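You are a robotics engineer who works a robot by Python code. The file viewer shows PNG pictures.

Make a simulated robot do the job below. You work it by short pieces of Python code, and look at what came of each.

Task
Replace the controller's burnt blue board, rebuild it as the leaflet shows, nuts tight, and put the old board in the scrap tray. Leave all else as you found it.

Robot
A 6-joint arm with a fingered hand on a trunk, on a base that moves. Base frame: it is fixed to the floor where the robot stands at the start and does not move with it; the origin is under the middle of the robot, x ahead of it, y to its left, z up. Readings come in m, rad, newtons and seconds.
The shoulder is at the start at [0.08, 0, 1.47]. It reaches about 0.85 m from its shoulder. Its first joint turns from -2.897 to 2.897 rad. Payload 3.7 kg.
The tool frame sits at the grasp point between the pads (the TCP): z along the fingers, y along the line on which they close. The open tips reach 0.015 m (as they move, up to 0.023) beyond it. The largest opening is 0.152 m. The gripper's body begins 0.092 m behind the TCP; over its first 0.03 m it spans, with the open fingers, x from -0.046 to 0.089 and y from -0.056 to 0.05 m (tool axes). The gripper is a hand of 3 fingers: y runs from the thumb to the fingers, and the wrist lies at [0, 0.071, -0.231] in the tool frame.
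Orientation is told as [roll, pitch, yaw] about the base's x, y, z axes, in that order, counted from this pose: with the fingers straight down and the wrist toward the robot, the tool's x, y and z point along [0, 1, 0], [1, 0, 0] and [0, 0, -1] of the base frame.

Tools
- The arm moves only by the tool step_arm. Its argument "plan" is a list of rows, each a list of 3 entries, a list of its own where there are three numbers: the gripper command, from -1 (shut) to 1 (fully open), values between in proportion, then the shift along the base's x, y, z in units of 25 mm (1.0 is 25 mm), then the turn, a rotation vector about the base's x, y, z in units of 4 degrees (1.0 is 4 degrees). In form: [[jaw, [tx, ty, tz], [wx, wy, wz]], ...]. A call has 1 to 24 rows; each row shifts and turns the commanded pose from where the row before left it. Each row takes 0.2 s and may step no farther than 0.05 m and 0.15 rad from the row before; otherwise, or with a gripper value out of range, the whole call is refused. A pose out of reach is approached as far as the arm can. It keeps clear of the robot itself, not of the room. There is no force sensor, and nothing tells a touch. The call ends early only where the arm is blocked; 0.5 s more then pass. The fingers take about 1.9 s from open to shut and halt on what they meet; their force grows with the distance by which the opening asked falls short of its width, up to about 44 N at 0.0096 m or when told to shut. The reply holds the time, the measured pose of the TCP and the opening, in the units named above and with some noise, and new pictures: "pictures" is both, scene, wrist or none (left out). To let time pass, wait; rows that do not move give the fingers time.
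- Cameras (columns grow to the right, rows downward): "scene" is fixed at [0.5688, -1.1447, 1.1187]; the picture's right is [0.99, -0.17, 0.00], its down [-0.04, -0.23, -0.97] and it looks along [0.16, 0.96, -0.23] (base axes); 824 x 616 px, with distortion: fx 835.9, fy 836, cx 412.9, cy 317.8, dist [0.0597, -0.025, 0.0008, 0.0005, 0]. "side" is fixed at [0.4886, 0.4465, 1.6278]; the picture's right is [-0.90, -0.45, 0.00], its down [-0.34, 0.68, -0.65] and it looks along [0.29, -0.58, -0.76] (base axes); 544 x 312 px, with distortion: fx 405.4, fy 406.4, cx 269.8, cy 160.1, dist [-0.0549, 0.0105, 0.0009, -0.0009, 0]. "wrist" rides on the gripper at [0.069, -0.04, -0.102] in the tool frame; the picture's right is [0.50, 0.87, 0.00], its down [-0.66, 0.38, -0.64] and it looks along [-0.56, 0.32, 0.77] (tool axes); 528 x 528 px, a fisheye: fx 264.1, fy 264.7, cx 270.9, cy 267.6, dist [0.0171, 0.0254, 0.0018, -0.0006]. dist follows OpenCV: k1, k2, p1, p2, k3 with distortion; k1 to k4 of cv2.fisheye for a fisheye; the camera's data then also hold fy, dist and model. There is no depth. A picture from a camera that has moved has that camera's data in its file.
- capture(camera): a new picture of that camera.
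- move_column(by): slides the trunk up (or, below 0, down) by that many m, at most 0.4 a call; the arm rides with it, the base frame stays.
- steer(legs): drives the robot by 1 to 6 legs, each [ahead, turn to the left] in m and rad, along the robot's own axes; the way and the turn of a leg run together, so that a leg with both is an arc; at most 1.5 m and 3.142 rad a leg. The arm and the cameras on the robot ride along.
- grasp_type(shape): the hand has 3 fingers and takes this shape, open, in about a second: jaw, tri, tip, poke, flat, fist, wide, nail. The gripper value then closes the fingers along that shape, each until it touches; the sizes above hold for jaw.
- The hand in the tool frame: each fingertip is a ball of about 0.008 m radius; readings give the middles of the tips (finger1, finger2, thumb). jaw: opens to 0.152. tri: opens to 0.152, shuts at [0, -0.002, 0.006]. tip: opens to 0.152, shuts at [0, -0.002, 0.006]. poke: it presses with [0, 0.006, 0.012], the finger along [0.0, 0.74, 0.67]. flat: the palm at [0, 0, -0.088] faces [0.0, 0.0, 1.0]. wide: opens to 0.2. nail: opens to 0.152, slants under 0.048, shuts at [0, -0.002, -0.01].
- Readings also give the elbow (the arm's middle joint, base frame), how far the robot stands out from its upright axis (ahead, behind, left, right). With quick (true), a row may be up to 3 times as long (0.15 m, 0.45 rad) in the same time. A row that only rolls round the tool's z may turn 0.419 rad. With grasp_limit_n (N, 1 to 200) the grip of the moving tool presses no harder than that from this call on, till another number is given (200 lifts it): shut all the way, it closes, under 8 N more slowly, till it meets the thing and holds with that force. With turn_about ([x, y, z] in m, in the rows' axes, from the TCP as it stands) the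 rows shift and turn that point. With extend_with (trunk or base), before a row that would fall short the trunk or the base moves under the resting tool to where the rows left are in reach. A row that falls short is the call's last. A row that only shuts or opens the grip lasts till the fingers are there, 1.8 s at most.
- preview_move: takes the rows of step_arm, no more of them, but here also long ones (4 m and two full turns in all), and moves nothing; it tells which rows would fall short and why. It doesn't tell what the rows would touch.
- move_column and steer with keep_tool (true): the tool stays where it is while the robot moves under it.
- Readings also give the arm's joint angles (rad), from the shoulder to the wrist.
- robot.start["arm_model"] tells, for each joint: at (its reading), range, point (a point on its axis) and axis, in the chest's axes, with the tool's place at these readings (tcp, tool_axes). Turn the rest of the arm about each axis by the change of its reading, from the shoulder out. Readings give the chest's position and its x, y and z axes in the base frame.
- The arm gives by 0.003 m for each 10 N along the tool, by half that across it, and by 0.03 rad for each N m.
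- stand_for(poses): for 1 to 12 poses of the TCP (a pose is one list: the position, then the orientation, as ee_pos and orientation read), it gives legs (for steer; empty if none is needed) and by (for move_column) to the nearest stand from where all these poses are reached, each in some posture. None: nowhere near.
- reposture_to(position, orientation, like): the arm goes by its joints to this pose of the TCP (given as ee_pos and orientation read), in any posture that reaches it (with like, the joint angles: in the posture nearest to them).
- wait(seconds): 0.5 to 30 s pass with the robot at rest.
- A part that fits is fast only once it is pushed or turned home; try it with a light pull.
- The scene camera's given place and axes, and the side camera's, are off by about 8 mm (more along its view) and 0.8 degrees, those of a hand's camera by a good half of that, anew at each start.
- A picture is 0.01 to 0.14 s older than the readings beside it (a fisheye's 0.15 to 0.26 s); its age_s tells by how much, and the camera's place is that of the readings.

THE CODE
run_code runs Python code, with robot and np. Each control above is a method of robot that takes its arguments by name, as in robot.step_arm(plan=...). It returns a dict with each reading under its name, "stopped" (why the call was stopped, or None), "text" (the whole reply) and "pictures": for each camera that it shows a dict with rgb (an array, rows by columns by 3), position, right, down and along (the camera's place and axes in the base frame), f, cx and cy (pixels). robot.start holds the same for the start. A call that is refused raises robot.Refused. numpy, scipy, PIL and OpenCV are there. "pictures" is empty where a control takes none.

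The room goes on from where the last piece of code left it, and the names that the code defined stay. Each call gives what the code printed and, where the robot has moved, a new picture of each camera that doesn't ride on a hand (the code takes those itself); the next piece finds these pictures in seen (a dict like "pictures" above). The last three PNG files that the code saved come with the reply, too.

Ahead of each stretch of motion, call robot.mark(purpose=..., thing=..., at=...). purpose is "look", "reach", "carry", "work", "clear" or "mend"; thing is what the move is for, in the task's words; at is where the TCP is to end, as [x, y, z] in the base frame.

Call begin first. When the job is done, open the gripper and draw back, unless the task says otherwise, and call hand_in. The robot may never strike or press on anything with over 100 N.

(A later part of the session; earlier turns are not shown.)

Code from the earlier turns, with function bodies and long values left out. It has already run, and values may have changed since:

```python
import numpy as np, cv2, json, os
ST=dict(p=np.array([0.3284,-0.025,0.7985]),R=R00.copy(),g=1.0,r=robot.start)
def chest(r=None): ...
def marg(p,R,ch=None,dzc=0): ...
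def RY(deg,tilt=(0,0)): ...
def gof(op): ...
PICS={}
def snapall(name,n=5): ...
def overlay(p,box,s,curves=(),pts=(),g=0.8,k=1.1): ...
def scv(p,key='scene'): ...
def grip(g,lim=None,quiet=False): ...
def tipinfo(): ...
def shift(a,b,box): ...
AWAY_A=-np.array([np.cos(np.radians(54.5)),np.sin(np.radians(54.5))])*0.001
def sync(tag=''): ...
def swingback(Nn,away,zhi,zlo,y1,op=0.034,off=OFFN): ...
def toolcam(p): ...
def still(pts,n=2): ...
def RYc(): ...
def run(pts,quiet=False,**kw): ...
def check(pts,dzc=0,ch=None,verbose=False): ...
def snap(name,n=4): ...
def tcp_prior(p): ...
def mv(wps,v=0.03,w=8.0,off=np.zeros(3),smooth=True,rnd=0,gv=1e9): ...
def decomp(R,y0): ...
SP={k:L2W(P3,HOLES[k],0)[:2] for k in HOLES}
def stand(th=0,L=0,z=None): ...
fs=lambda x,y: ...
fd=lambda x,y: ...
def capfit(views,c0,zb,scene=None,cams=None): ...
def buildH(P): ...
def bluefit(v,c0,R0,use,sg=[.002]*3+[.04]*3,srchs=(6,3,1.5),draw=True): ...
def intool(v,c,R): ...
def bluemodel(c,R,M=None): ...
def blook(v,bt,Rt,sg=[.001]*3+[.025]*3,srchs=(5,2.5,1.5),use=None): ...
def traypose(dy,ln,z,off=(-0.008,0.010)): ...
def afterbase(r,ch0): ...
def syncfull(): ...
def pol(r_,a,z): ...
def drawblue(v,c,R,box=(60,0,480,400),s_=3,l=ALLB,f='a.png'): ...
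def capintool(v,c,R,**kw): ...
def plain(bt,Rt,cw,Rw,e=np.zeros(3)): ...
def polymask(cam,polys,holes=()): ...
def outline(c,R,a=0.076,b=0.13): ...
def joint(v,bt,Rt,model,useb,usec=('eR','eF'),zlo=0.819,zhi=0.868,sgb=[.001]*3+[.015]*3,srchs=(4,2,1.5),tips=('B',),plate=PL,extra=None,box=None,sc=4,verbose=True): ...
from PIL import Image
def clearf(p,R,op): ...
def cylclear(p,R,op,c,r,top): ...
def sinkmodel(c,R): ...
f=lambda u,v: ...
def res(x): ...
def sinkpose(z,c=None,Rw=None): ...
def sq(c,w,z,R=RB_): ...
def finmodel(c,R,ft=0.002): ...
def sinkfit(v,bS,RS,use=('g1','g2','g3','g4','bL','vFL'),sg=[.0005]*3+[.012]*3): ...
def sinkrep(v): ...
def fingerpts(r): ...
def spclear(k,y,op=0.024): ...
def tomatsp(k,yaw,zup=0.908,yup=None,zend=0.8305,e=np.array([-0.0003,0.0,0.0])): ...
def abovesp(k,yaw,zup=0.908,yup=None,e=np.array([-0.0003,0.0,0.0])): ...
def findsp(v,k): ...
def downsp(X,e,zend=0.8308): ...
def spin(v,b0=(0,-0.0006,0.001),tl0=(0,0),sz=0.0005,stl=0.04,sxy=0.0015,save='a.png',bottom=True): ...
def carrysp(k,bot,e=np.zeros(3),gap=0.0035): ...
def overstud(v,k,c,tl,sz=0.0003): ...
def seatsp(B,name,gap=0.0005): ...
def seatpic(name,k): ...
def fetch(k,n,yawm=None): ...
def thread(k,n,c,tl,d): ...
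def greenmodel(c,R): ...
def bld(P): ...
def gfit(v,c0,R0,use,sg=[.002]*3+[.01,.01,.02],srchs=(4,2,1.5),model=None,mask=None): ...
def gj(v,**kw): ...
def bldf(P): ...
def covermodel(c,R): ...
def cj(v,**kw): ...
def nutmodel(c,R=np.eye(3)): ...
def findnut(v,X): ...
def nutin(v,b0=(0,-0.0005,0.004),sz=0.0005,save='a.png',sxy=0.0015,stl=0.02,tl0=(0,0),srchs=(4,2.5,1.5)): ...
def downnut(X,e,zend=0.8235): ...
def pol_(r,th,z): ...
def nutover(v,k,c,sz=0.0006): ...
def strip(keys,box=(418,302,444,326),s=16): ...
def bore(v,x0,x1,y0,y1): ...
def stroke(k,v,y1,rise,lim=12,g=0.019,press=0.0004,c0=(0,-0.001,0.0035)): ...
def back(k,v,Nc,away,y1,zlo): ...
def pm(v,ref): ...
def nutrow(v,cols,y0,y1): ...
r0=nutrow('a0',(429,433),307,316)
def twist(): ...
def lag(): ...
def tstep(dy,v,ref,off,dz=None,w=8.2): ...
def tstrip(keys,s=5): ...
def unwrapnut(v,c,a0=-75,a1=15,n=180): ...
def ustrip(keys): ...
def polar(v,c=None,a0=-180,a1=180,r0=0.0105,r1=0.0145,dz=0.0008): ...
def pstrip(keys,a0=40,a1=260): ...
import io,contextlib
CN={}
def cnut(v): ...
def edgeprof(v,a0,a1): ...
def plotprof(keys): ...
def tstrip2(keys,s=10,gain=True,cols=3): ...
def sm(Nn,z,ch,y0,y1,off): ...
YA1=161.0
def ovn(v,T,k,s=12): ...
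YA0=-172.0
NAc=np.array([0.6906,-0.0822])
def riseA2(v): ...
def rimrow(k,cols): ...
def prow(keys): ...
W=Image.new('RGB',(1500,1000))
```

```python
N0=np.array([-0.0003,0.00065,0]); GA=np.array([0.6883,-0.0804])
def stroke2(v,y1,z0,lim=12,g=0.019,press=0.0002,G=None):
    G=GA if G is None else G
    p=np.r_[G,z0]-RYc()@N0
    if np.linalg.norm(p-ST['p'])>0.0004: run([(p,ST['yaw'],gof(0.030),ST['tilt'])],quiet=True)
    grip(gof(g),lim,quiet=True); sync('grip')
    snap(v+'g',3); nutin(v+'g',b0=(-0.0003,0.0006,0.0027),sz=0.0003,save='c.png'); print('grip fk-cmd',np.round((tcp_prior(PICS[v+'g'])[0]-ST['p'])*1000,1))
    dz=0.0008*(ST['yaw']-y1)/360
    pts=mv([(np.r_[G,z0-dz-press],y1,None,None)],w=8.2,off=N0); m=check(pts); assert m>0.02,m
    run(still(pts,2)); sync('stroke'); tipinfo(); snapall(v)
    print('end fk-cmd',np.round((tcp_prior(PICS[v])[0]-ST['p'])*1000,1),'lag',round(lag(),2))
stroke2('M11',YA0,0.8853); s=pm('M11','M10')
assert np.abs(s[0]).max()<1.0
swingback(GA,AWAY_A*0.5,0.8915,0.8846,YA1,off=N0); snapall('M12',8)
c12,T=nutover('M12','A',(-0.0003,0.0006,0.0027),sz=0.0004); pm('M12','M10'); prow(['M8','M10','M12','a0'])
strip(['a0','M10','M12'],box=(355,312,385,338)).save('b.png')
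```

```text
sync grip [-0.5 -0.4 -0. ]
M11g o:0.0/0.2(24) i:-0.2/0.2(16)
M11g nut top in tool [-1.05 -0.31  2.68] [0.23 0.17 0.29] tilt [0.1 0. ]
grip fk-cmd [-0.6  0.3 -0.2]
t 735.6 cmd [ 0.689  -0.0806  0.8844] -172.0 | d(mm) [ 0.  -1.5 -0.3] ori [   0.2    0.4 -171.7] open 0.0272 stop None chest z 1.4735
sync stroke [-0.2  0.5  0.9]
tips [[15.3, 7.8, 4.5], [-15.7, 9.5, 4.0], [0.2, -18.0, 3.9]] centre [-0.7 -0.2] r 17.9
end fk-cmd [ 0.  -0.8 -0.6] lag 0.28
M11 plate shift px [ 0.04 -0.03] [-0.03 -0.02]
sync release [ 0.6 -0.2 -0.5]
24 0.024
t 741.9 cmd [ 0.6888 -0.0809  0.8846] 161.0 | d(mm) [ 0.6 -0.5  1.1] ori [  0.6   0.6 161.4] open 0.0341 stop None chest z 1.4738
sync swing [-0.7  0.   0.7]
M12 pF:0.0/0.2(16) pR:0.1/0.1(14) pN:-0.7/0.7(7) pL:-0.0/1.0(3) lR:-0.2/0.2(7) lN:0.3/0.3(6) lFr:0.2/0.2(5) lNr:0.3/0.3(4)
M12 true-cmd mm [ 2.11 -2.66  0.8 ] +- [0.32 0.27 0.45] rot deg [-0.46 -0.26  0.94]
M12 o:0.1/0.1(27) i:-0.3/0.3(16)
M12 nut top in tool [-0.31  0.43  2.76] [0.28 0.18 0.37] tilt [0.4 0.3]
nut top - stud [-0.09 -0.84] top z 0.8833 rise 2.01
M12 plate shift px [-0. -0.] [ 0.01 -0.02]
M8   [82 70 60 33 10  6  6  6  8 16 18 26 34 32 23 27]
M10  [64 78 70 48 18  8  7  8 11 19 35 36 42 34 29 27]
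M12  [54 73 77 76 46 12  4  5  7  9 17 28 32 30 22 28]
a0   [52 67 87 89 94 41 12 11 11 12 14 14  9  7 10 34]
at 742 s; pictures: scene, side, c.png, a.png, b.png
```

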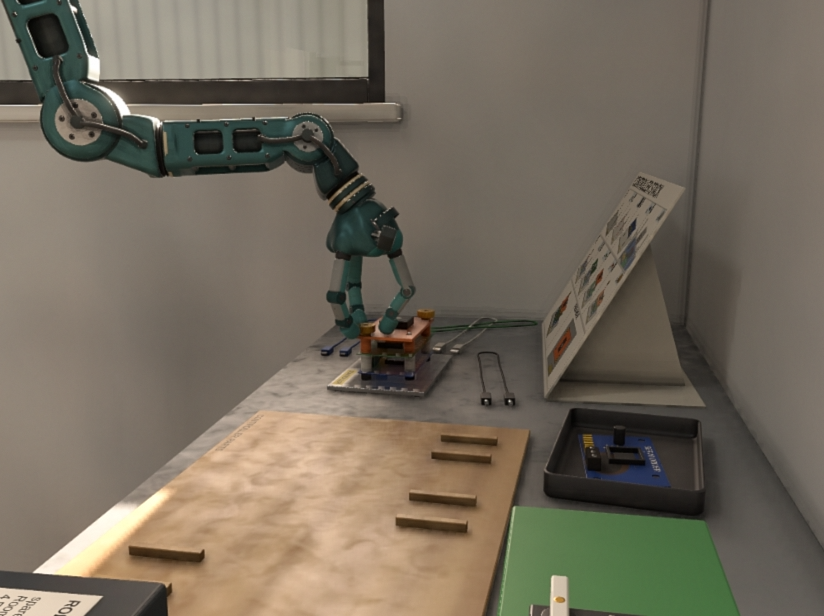

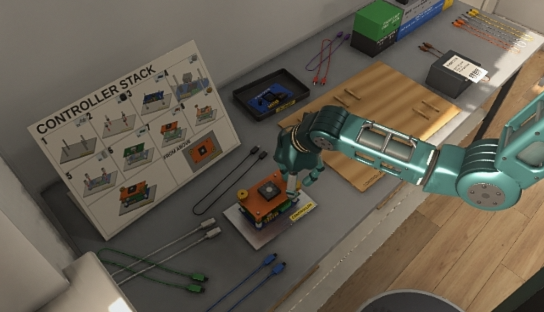

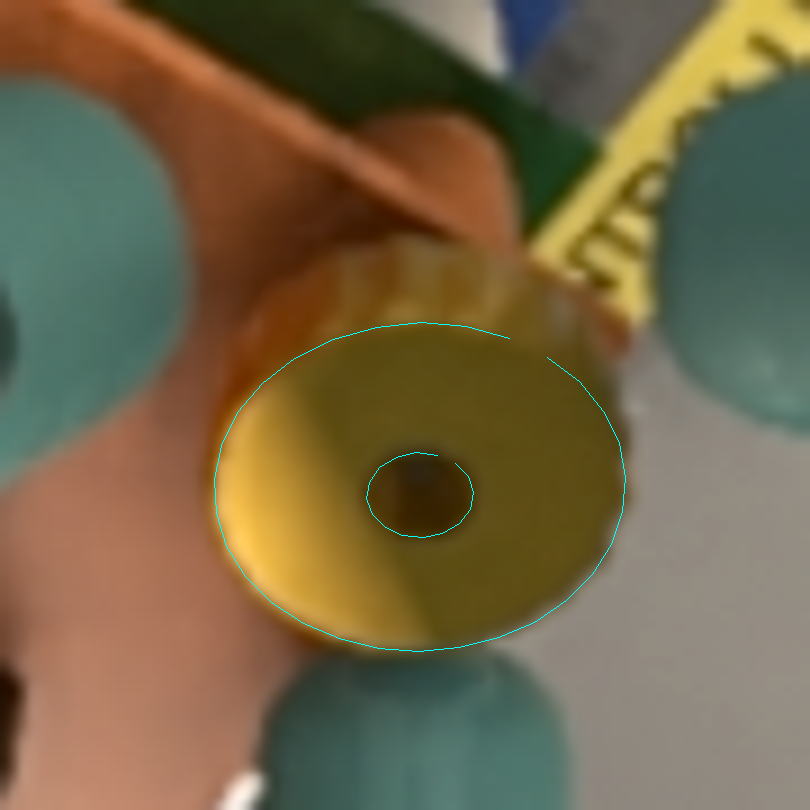

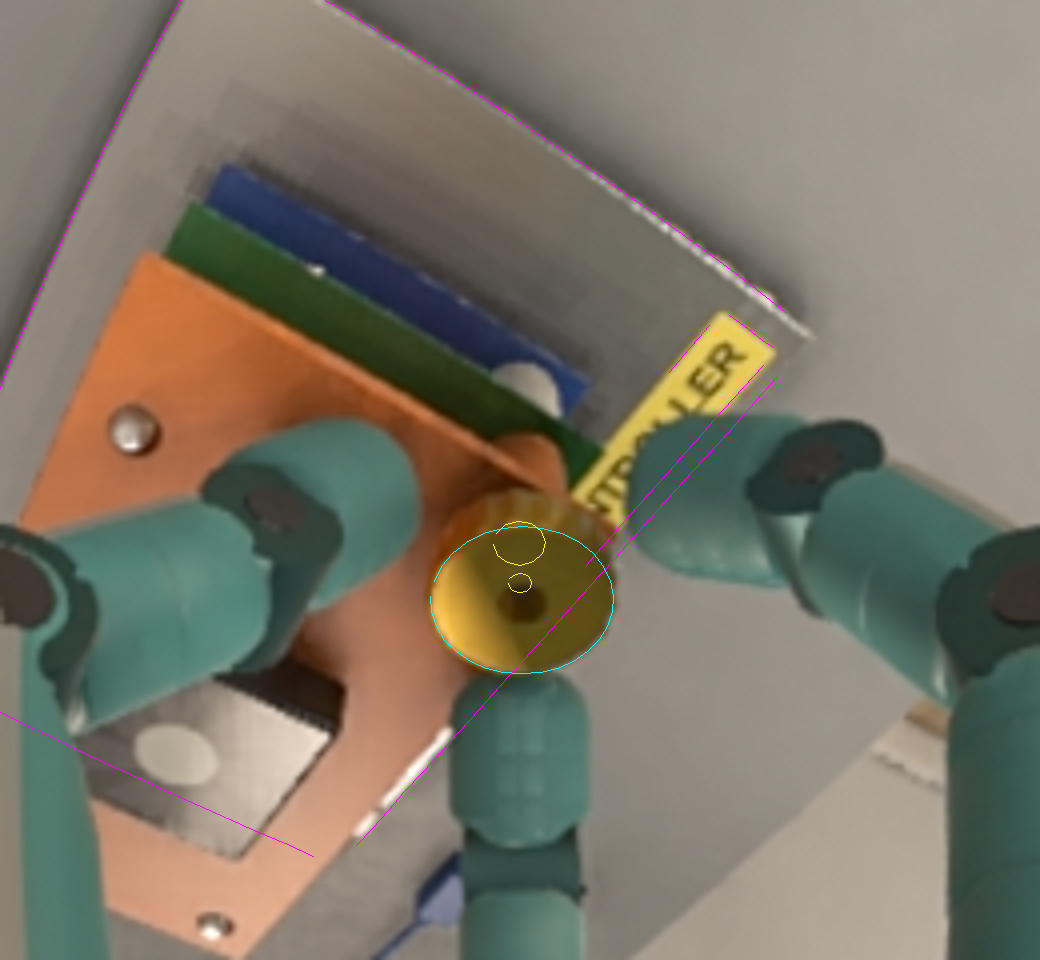

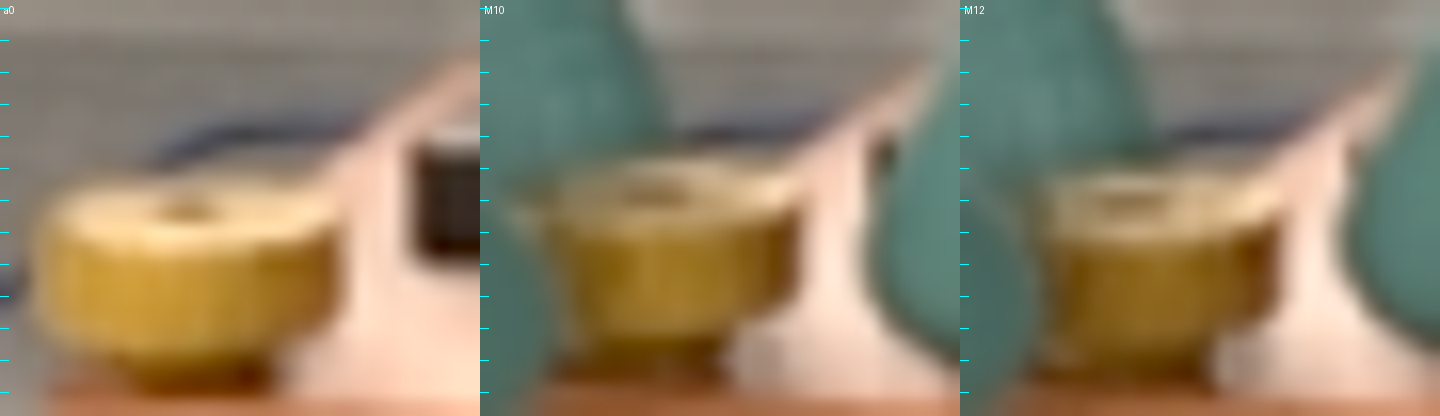

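```python
def tstep2(y1,v,ref='M12',dzx=0.0):
    g0=ST['p']+RYc()@N0; dz=0.0008*(ST['yaw']-y1)/360+dzx
    pts=mv([(np.r_[GA,g0[2]-dz],y1,None,None)],w=8.2,off=N0); assert check(pts)>0.015,check(pts)
    run(still(pts,2),quiet=True); snapall(v,4); return rep(v,ref)
def rep(v,ref='M12'):
    s1=shift(PICS[ref]['scene'],PICS[v]['scene'],(324,372,356,396)); s2=shift(PICS[ref]['scene'],PICS[v]['scene'],(414,304,440,322))
    e=(tcp_prior(PICS[v])[0]-ST['p'])*1000
    print(v,'yaw',round(ST['yaw'],1),'lag',round(lag(),2),'twist',round(twist(),1),'open',ST['r']['opening'],'plate',s1,s2,'fk-cmd',np.round(e,1),'tips',np.round(np.array(ST['r']['fingertips'])*1000,1).tolist())
    return max(np.abs(s1).max(),np.abs(s2).max())>0.5 or lag()>0.85 or abs(twist())>2.5 or np.linalg.norm(e)>2.4
grip(gof(0.017),22,quiet=True); sync('grip'); snapall('M13',4); rep('M13')
hit=tstep2(-20,'M14')
CN['M13']=nutin('M13',b0=(-0.0005,0.0002,0.0027),sz=0.0002,save='tmp.jpg')[0]; CN['M14']=nutin('M14',b0=(-0.0005,0.0002,0.0027),sz=0.0002,save='tmp.jpg')[0]
tstrip2(['M13','M14'],s=10).save('a.png'); strip(['a0','M12','M14'],box=(355,312,385,338)).save('b.png'); print(hit)
```

```text
M13 yaw 161.0 lag 0.34 twist 0.6 open 0.0239 plate [-0.01  0.  ] [0.02 0.02] fk-cmd [-0.2  0.4 -0.2] tips [[15.0, 9.1, 5.1], [-16.0, 8.4, 5.1], [-0.5, -17.9, 4.7]]
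M14 yaw -20.0 lag 0.98 twist 1.2 open 0.0239 plate [ 0.02 -0.03] [-0.11  0.16] fk-cmd [0.4 0.5 0.2] tips [[15.2, 8.2, 5.5], [-16.0, 8.4, 5.1], [0.9, -17.1, 6.0]]
M13 o:0.1/0.1(22) i:-0.3/0.3(16)
M13 nut top in tool [-0.56 -0.05  2.7 ] [0.19 0.16 0.2 ] tilt [0.3 0.1]
M14 o:0.1/0.2(23) i:-0.2/0.2(16)
M14 nut top in tool [-0.39 -0.05  2.7 ] [0.19 0.15 0.2 ] tilt [0.1 0.2]
True
at 749 s; pictures: scene, side, a.png, b.png
```

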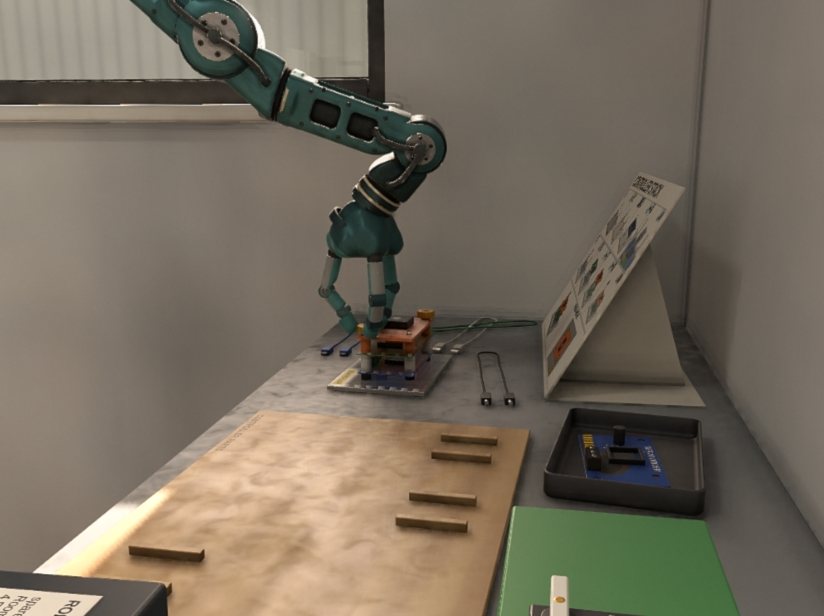

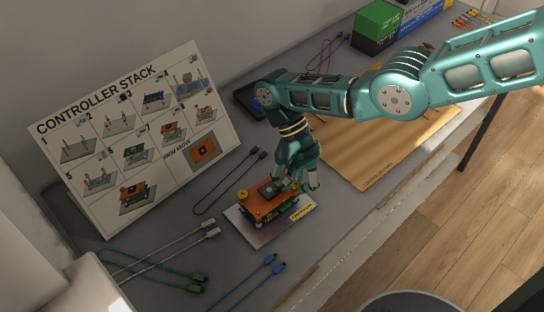

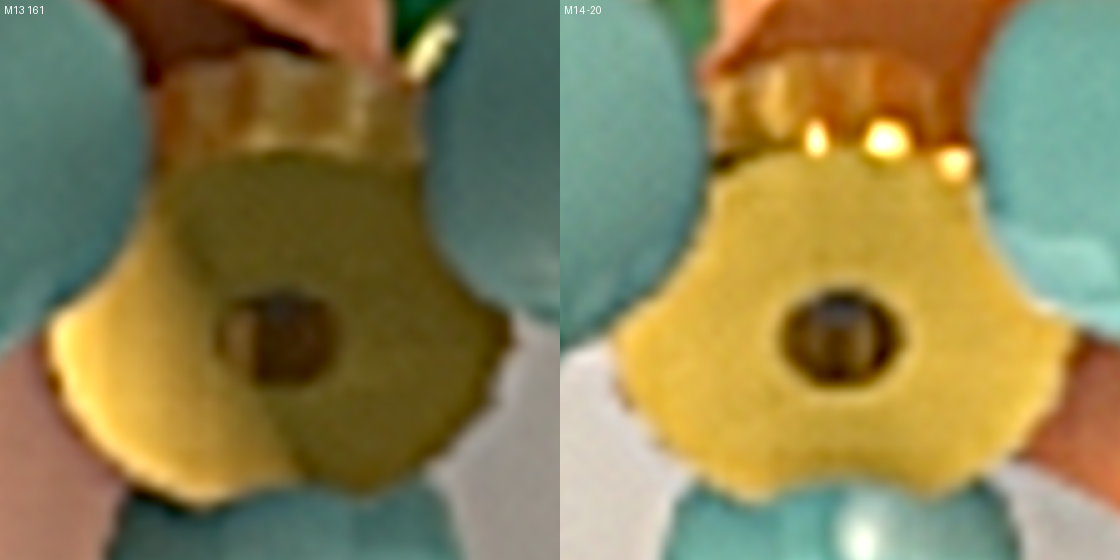

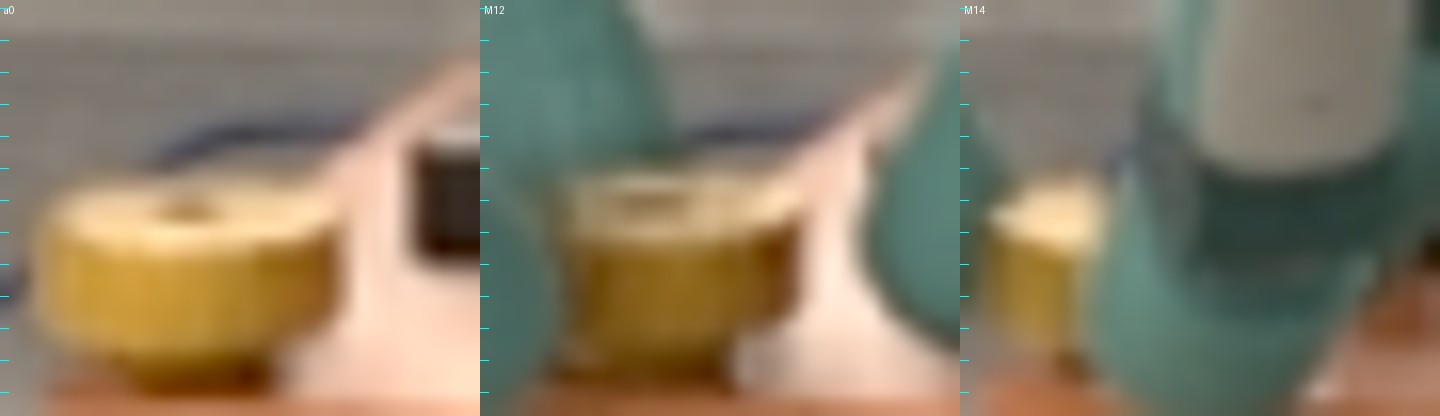

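```python
def cn(v): CN[v]=None; 
def cfit(v):
    with contextlib.redirect_stdout(io.StringIO()): CN[v]=nutin(v,b0=(-0.0005,0.0,0.0027),sz=0.0002,save='tmp.jpg')[0]
hit=tstep2(-47,'M15'); cfit('M15'); ks=['M14','M15']
if not hit: hit=tstep2(-74,'M16'); cfit('M16'); ks.append('M16')
tstrip2(ks,s=9).save('a.png'); pstrip(['M13']+ks).save('b.png'); print(hit)
```

```text
M15 yaw -47.0 lag 0.76 twist 1.2 open 0.0239 plate [ 0.02 -0.02] [-0.12  0.2 ] fk-cmd [0.6 0.2 0.3] tips [[15.2, 8.2, 5.5], [-16.0, 8.4, 5.1], [0.9, -17.1, 6.0]]
M16 yaw -74.0 lag 1.23 twist -0.1 open 0.0242 plate [ 0.01 -0.05] [-0.15  0.19] fk-cmd [ 0.5 -0.2  0.3] tips [[15.2, 8.2, 5.5], [-16.0, 8.4, 5.1], [-0.3, -18.3, 5.4]]
True
at 753 s; pictures: scene, side, a.png, b.png
```

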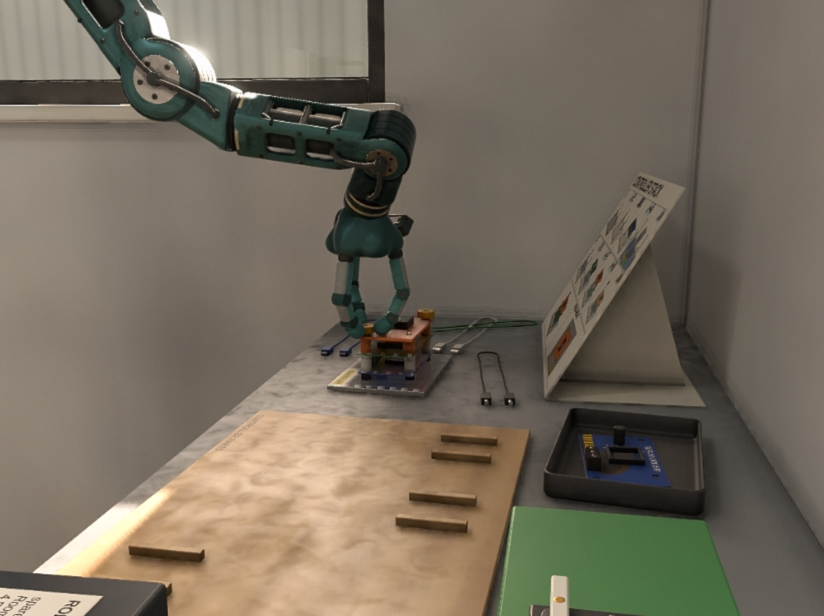

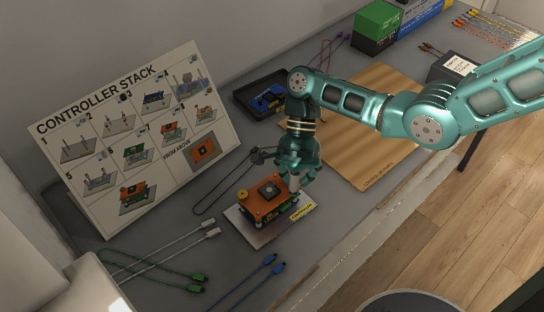

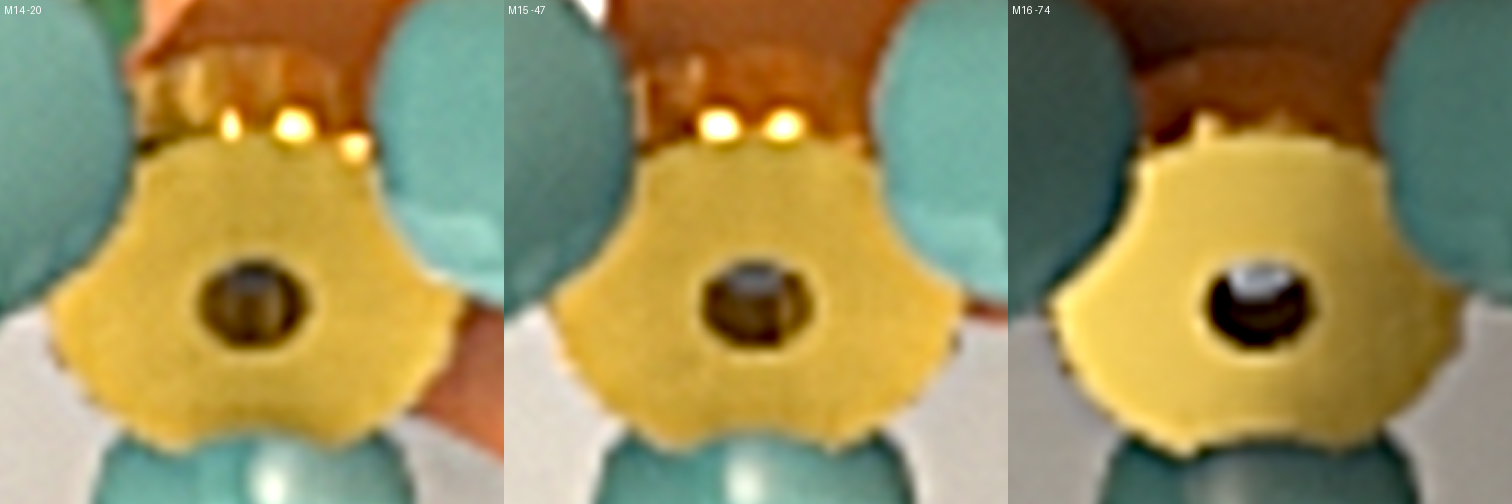

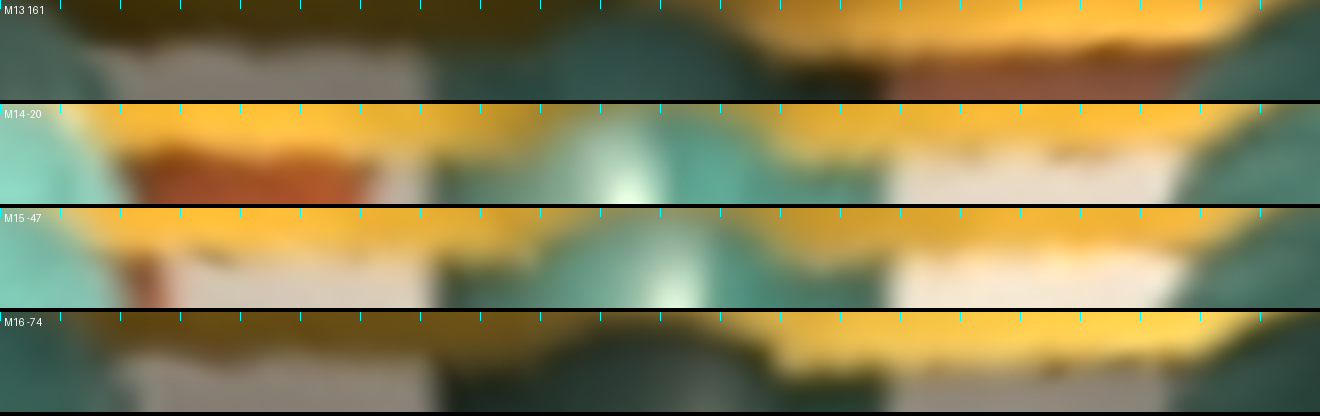

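```python
def fklag(v):
    t,R=tcp_prior(PICS[v]); y=PICS[v]['cmd'][1]; return round(decomp(R,y)[0]-y,2)
print([(k,fklag(k)) for k in ['N15','N16','N17','N18','N19','N20','N22','N23','N24','N25','N26','N27','N28','M5','M7','M9','M11','M13','M14','M15','M16']])
tstep2(-96,'M17'); cfit('M17'); print(fklag('M17'))
tstrip2(['M15','M16','M17'],s=9).save('a.png'); pstrip(['M13','M14','M15','M16','M17']).save('b.png'); strip(['a0','M16','M17'],box=(355,312,385,338)).save('c.png'); prow(['M12','M16','M17','a0'])
```

```text
[('N15', np.float64(0.3)), ('N16', np.float64(0.24)), ('N17', np.float64(0.24)), ('N18', np.float64(0.12)), ('N19', np.float64(0.28)), ('N20', np.float64(0.25)), ('N22', np.float64(0.37)), ('N23', np.float64(0.35)), ('N24', np.float64(0.37)), ('N25', np.float64(0.31)), ('N26', np.float64(0.36)), ('N27', np.float64(0.28)), ('N28', np.float64(0.67)), ('M5', np.float64(0.12)), ('M7', np.float64(0.22)), ('M9', np.float64(0.37)), ('M11', np.float64(0.19)), ('M13', np.float64(0.22)), ('M14', np.float64(0.63)), ('M15', np.float64(0.46)), ('M16', np.float64(0.8))]
M17 yaw -96.0 lag 1.12 twist -0.1 open 0.0242 plate [-0.28 -0.31] [-0.09  0.1 ] fk-cmd [-0.1  0.4  0.2] tips [[15.2, 8.2, 5.5], [-16.0, 8.4, 5.1], [-0.3, -18.3, 5.4]]
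0.73
M12  [54 73 77 76 46 12  4  5  7  9 17 28 32 30 22 28]
M16  [51 59 76 78 76 25  6  7  8  8 12 18 19 20 16 26]
M17  [29 29 35 38 37 42 34 30 26 24 18 11  5  0  2 37]
a0   [52 67 87 89 94 41 12 11 11 12 14 14  9  7 10 34]
at 754 s; pictures: scene, side, a.png, b.png, c.png
```

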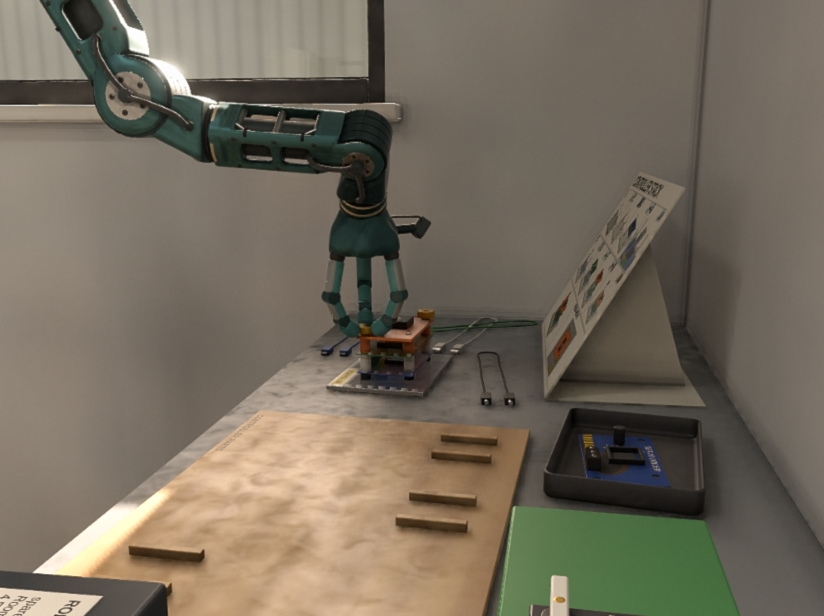

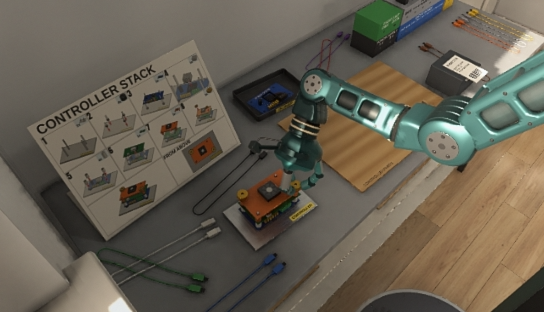

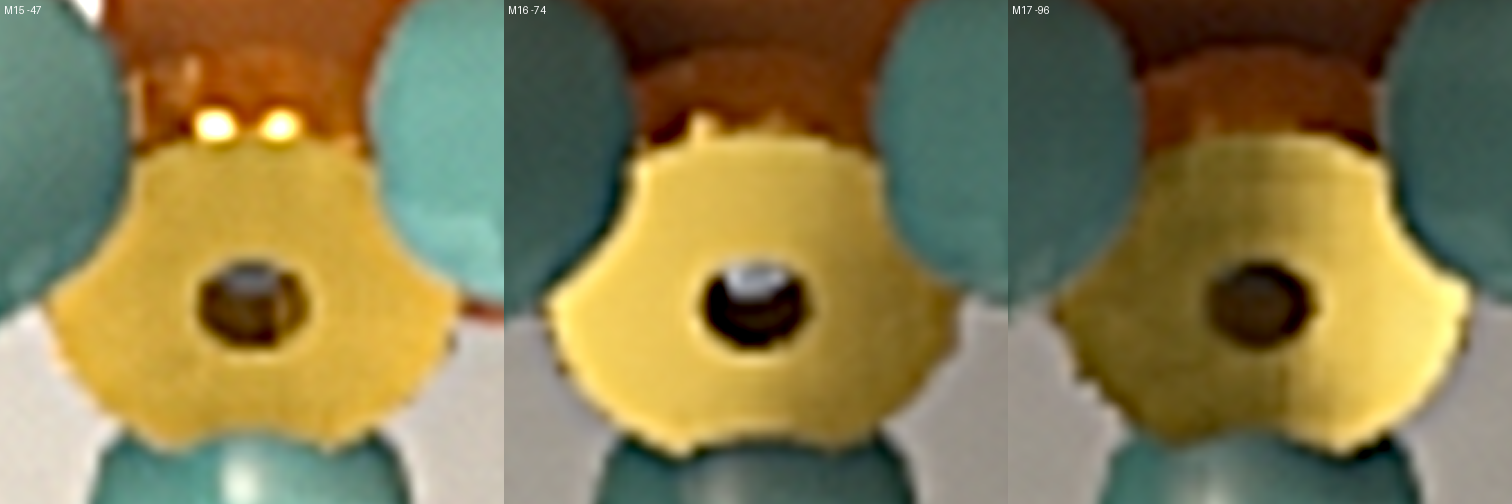

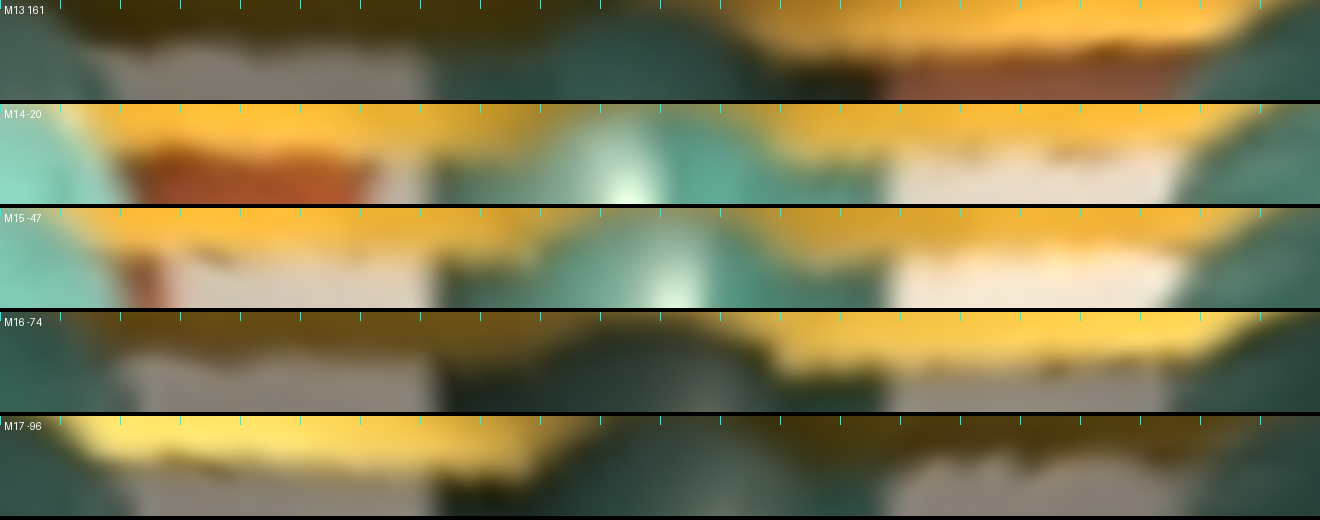

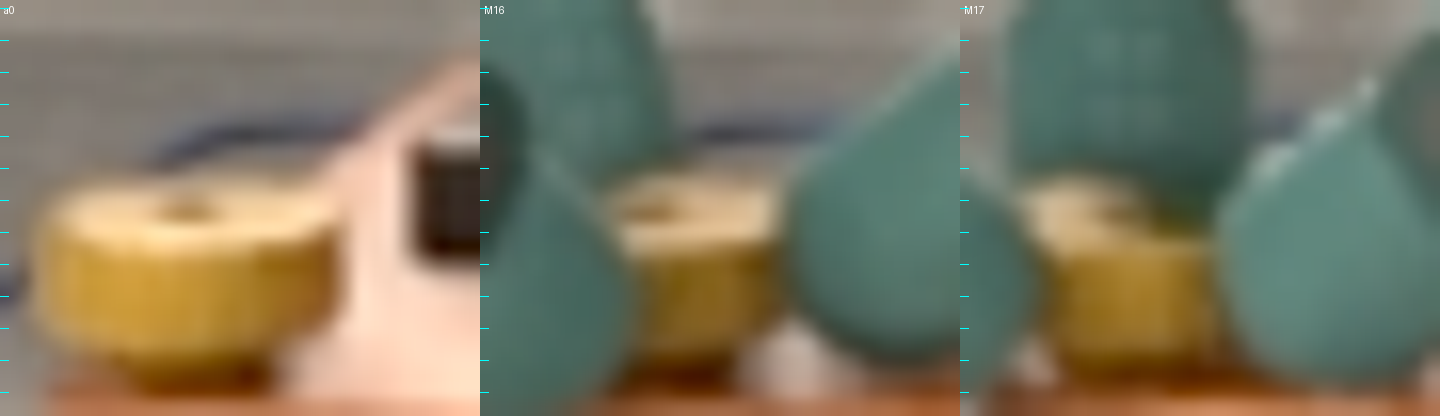

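```python
tstep2(-105,'M18'); cfit('M18'); print(fklag('M18'))
tstrip2(['M16','M17','M18'],s=9).save('a.png'); pstrip(['M16','M17','M18']).save('b.png'); strip(['M16','M17','M18'],box=(355,312,385,338)).save('c.png')
for k in ['M14','M16','M17','M18']:
    a,b=PICS['M12']['scene'],PICS[k]['scene']; print(k,shift(a,b,(324,372,356,396)),shift(a,b,(410,384,440,400)),shift(a,b,(414,304,440,322)),shift(a,b,(400,345,430,382)))
```

```text
M18 yaw -105.0 lag 0.95 twist -0.2 open 0.0243 plate [-0.28 -0.31] [-0.04  0.11] fk-cmd [ 0.7 -0.3 -0.4] tips [[14.1, 8.6, 5.1], [-16.6, 9.9, 4.8], [-0.3, -18.3, 5.4]]
0.57
M14 [ 0.02 -0.03] [-0.05  0.01] [-0.11  0.16] [-0.06  0.07]
M16 [ 0.01 -0.05] [-0.02  0.02] [-0.15  0.19] [-0.15  0.08]
M17 [-0.28 -0.31] [-1.05  0.17] [-0.09  0.1 ] [-0.67  0.04]
M18 [-0.28 -0.31] [-1.15  0.17] [-0.04  0.11] [-0.64  0.07]
at 756 s; pictures: scene, side, a.png, b.png, c.png
```

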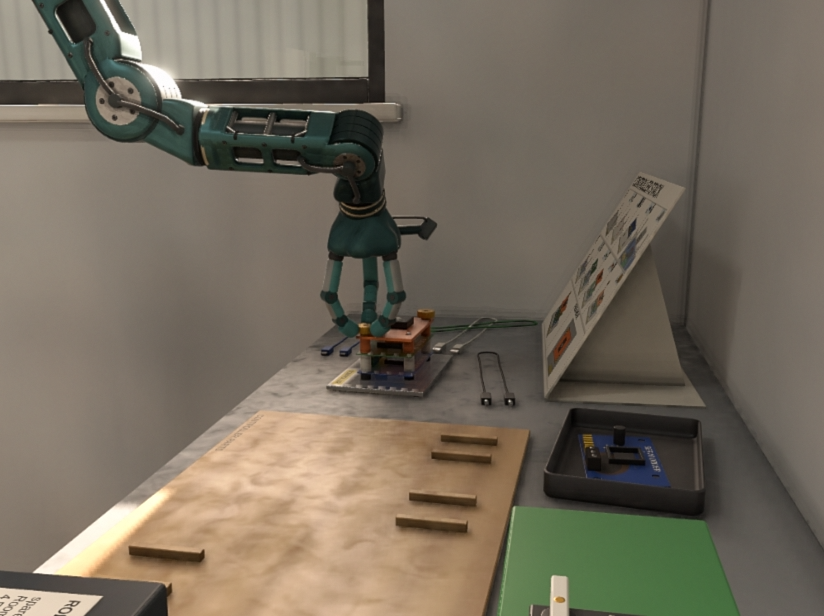

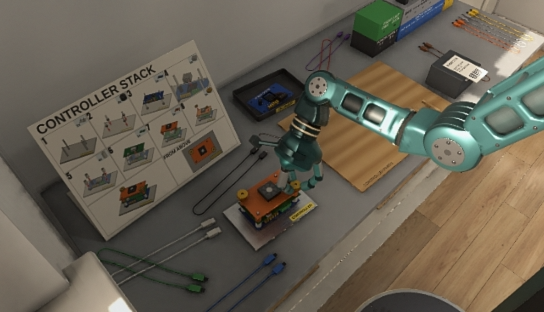

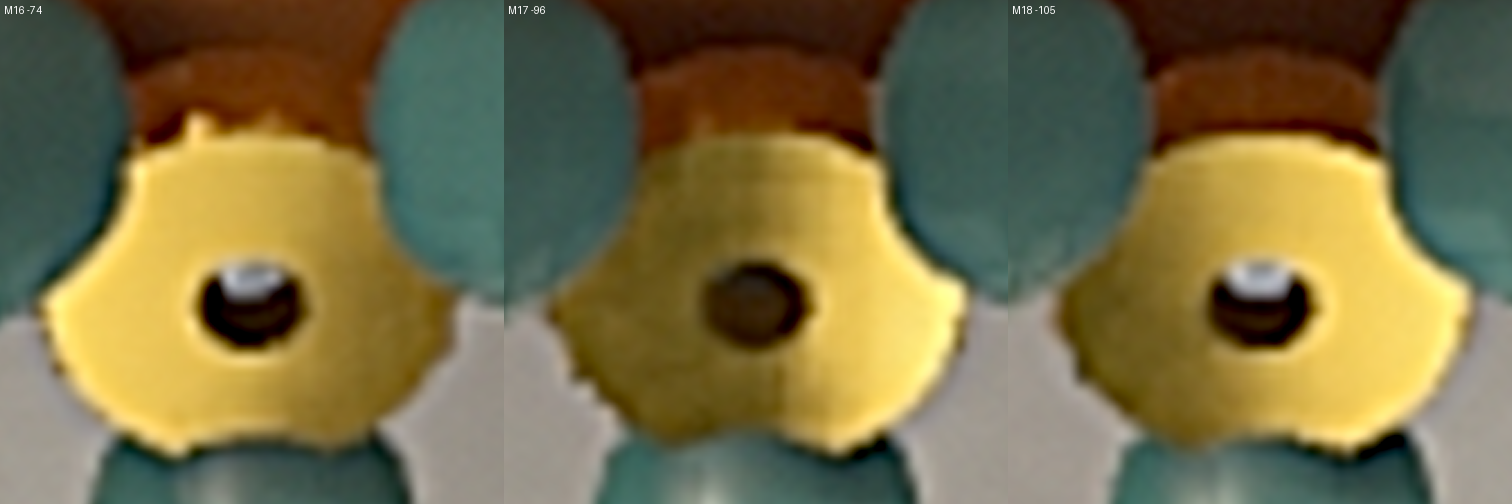

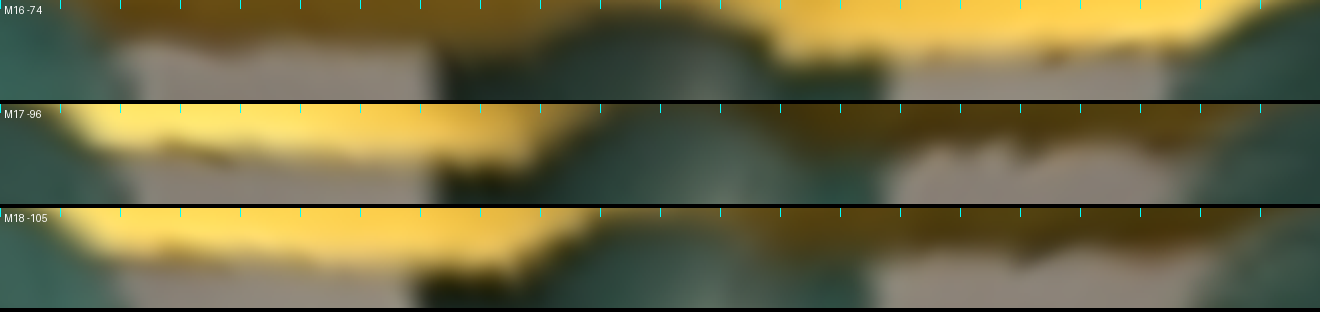

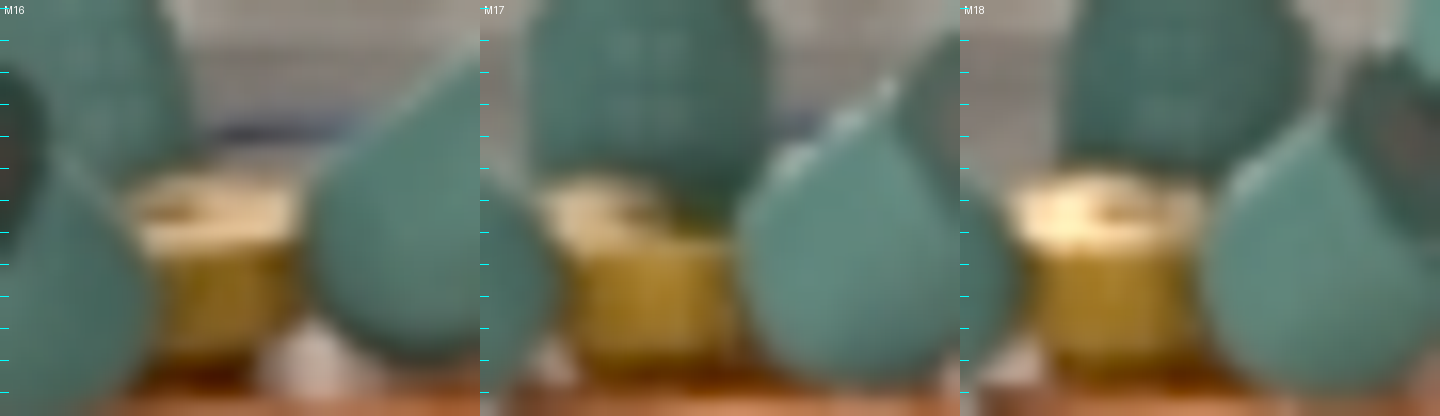

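```python
def bmove(v,ref):
    a,b=PICS[ref]['scene'],PICS[v]['scene']; s=[shift(a,b,bx) for bx in [(324,372,356,396),(410,384,440,400),(414,304,440,322),(400,345,430,382)]]; print('   base',*s,'fklag',fklag(v)); return np.abs(s).max()
ks=['M18']
for y,v in [(-114,'M19'),(-123,'M20'),(-132,'M21')]:
    tstep2(y,v,ref='M18',dzx=0.0002); cfit(v); ks.append(v)
    e=np.linalg.norm(tcp_prior(PICS[v])[0]-ST['p'])
    if bmove(v,'M18')>0.7 or e>0.002 or abs(twist())>2.5 or fklag(v)>1.2: break
tstrip2(ks,s=9).save('a.png'); pstrip(ks).save('b.png')
```

```text
M19 yaw -114.0 lag 0.84 twist -1.2 open 0.0252 plate [-0.22 -0.14] [0.   0.02] fk-cmd [ 0.7 -1.2  0.8] tips [[12.6, 6.3, 4.3], [-17.3, 9.7, 5.0], [-0.5, -18.3, 5.5]]
   base [-0.22 -0.14] [-0.39 -0.05] [0.   0.02] [-0.37 -0.05] fklag 0.56
M20 yaw -123.0 lag 0.79 twist 0.5 open 0.0245 plate [-0.28 -0.13] [-0.03  0.  ] fk-cmd [-0.1 -0.6  0.2] tips [[14.1, 7.7, 4.8], [-16.1, 9.2, 5.2], [0.8, -18.0, 4.8]]
   base [-0.28 -0.13] [-0.37 -0.03] [-0.03  0.  ] [-0.37 -0.04] fklag 0.5
M21 yaw -132.0 lag 1.25 twist 0.5 open 0.0249 plate [-0.23 -0.14] [-0.03 -0.01] fk-cmd [-0.1 -0.4 -0. ] tips [[14.1, 7.7, 4.8], [-16.1, 9.2, 5.2], [0.8, -18.0, 4.8]]
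   base [-0.23 -0.14] [-0.39 -0.02] [-0.03 -0.01] [-0.32 -0.06] fklag 0.85
at 760 s; pictures: scene, side, a.png, b.png
```

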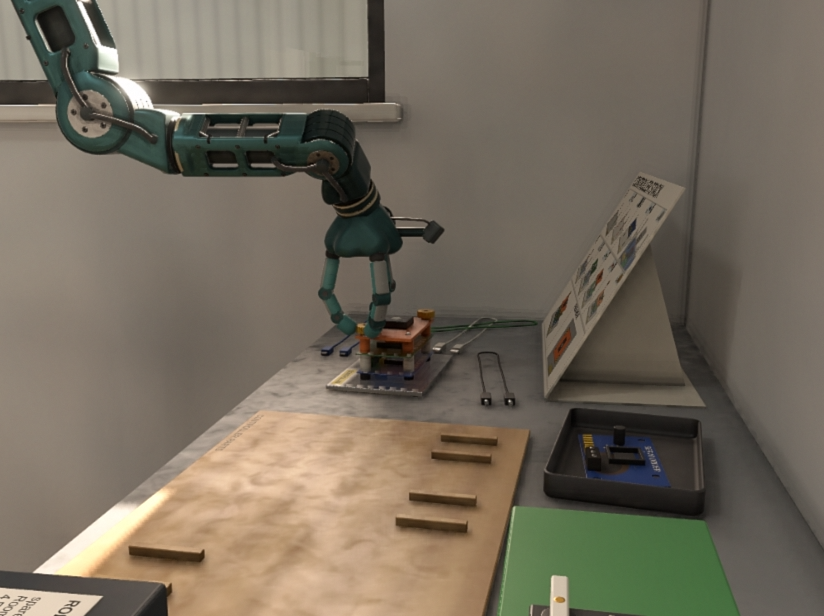

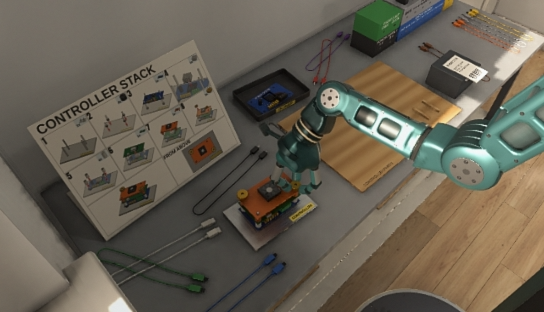

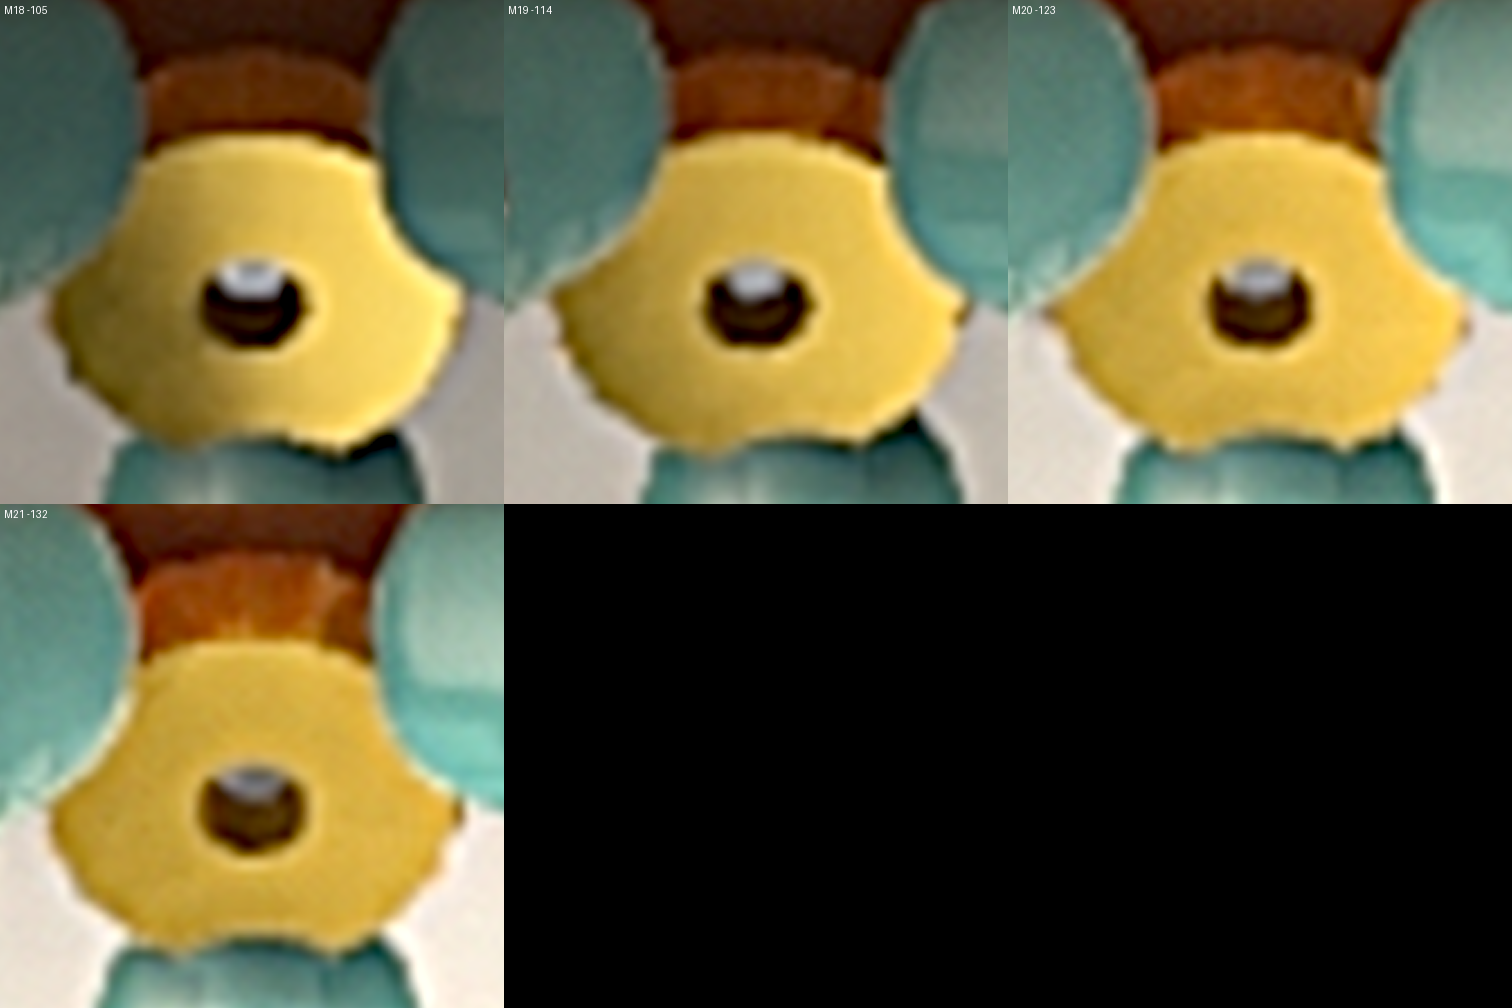

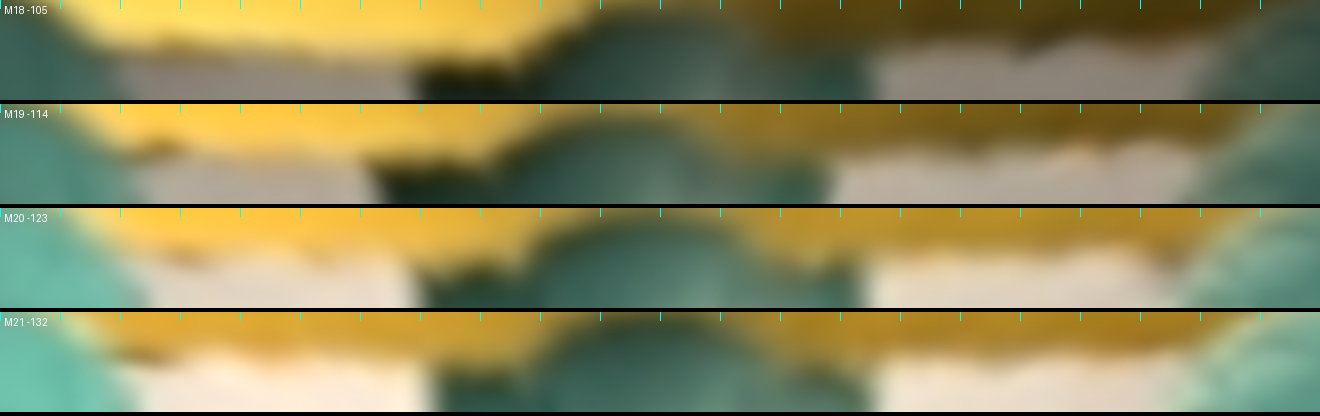

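```python
p0=ST['p'].copy()
pts=mv([(p0+[0,0,0.004],None,gof(0.030),None,0.004),(p0+[0,0,0.012],None,gof(0.036),None,0.008),(p0+[0.0,0.0,0.030],None,gof(0.05),None,0.016),(p0+[-0.004,0.0,0.060],None,gof(0.09),None,0.02)],smooth=False); print(len(pts),check(pts)); assert check(pts)>0.05
robot.mark(purpose='clear',thing='nut',at=[float(x) for x in pts[-1][0]])
grip(gof(0.029),quiet=True)
run(pts); sync()
snapall('M22',8)
strip(['a0','M12','M22'],box=(355,312,385,338)).save('b.png'); prow(['M22','a0'])
print([(k,round((r0-nutrow(k,(429,433),305,316))*1.42,2)) for k in ['a0','N29','M22']]); bmove('M22','M21')
Image.fromarray(PICS['M22']['rgb'].astype(np.uint8)).resize((1056,1056),Image.BICUBIC).save('a.png')
W=Image.new('RGB',(1680,760))
W.paste(overlay(scv('a0'),(320,300,460,400),6,[],g=0.7,k=1.3),(0,0)); W.paste(overlay(scv('M22'),(320,300,460,400),6,[],g=0.7,k=1.3),(840,0)); W.crop((0,0,1680,600)).save('c.png')
```

```text
5 0.565
t 762.2 cmd [ 0.685  -0.0801  0.944 ] -132.0 | d(mm) [-0.1 -1.4  1.2] ori [   0.5    0.4 -131.2] open 0.0817 stop None chest z 1.4745
sync  [-0.6  0.4  0.2]
M22  [58 76 93 92 56 15  6  8 10 12 25 37 38 36 38 44]
a0   [52 67 87 89 94 41 12 11 11 12 14 14  9  7 10 34]
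[('a0', np.float64(0.0)), ('N29', np.float64(-0.06)), ('M22', np.float64(0.01))]
   base [-0.06  0.03] [0.04 0.02] [ 0.14 -0.12] [-0.05 -0.02] fklag 0.54
at 762 s; pictures: scene, side, b.png, a.png, c.png
```

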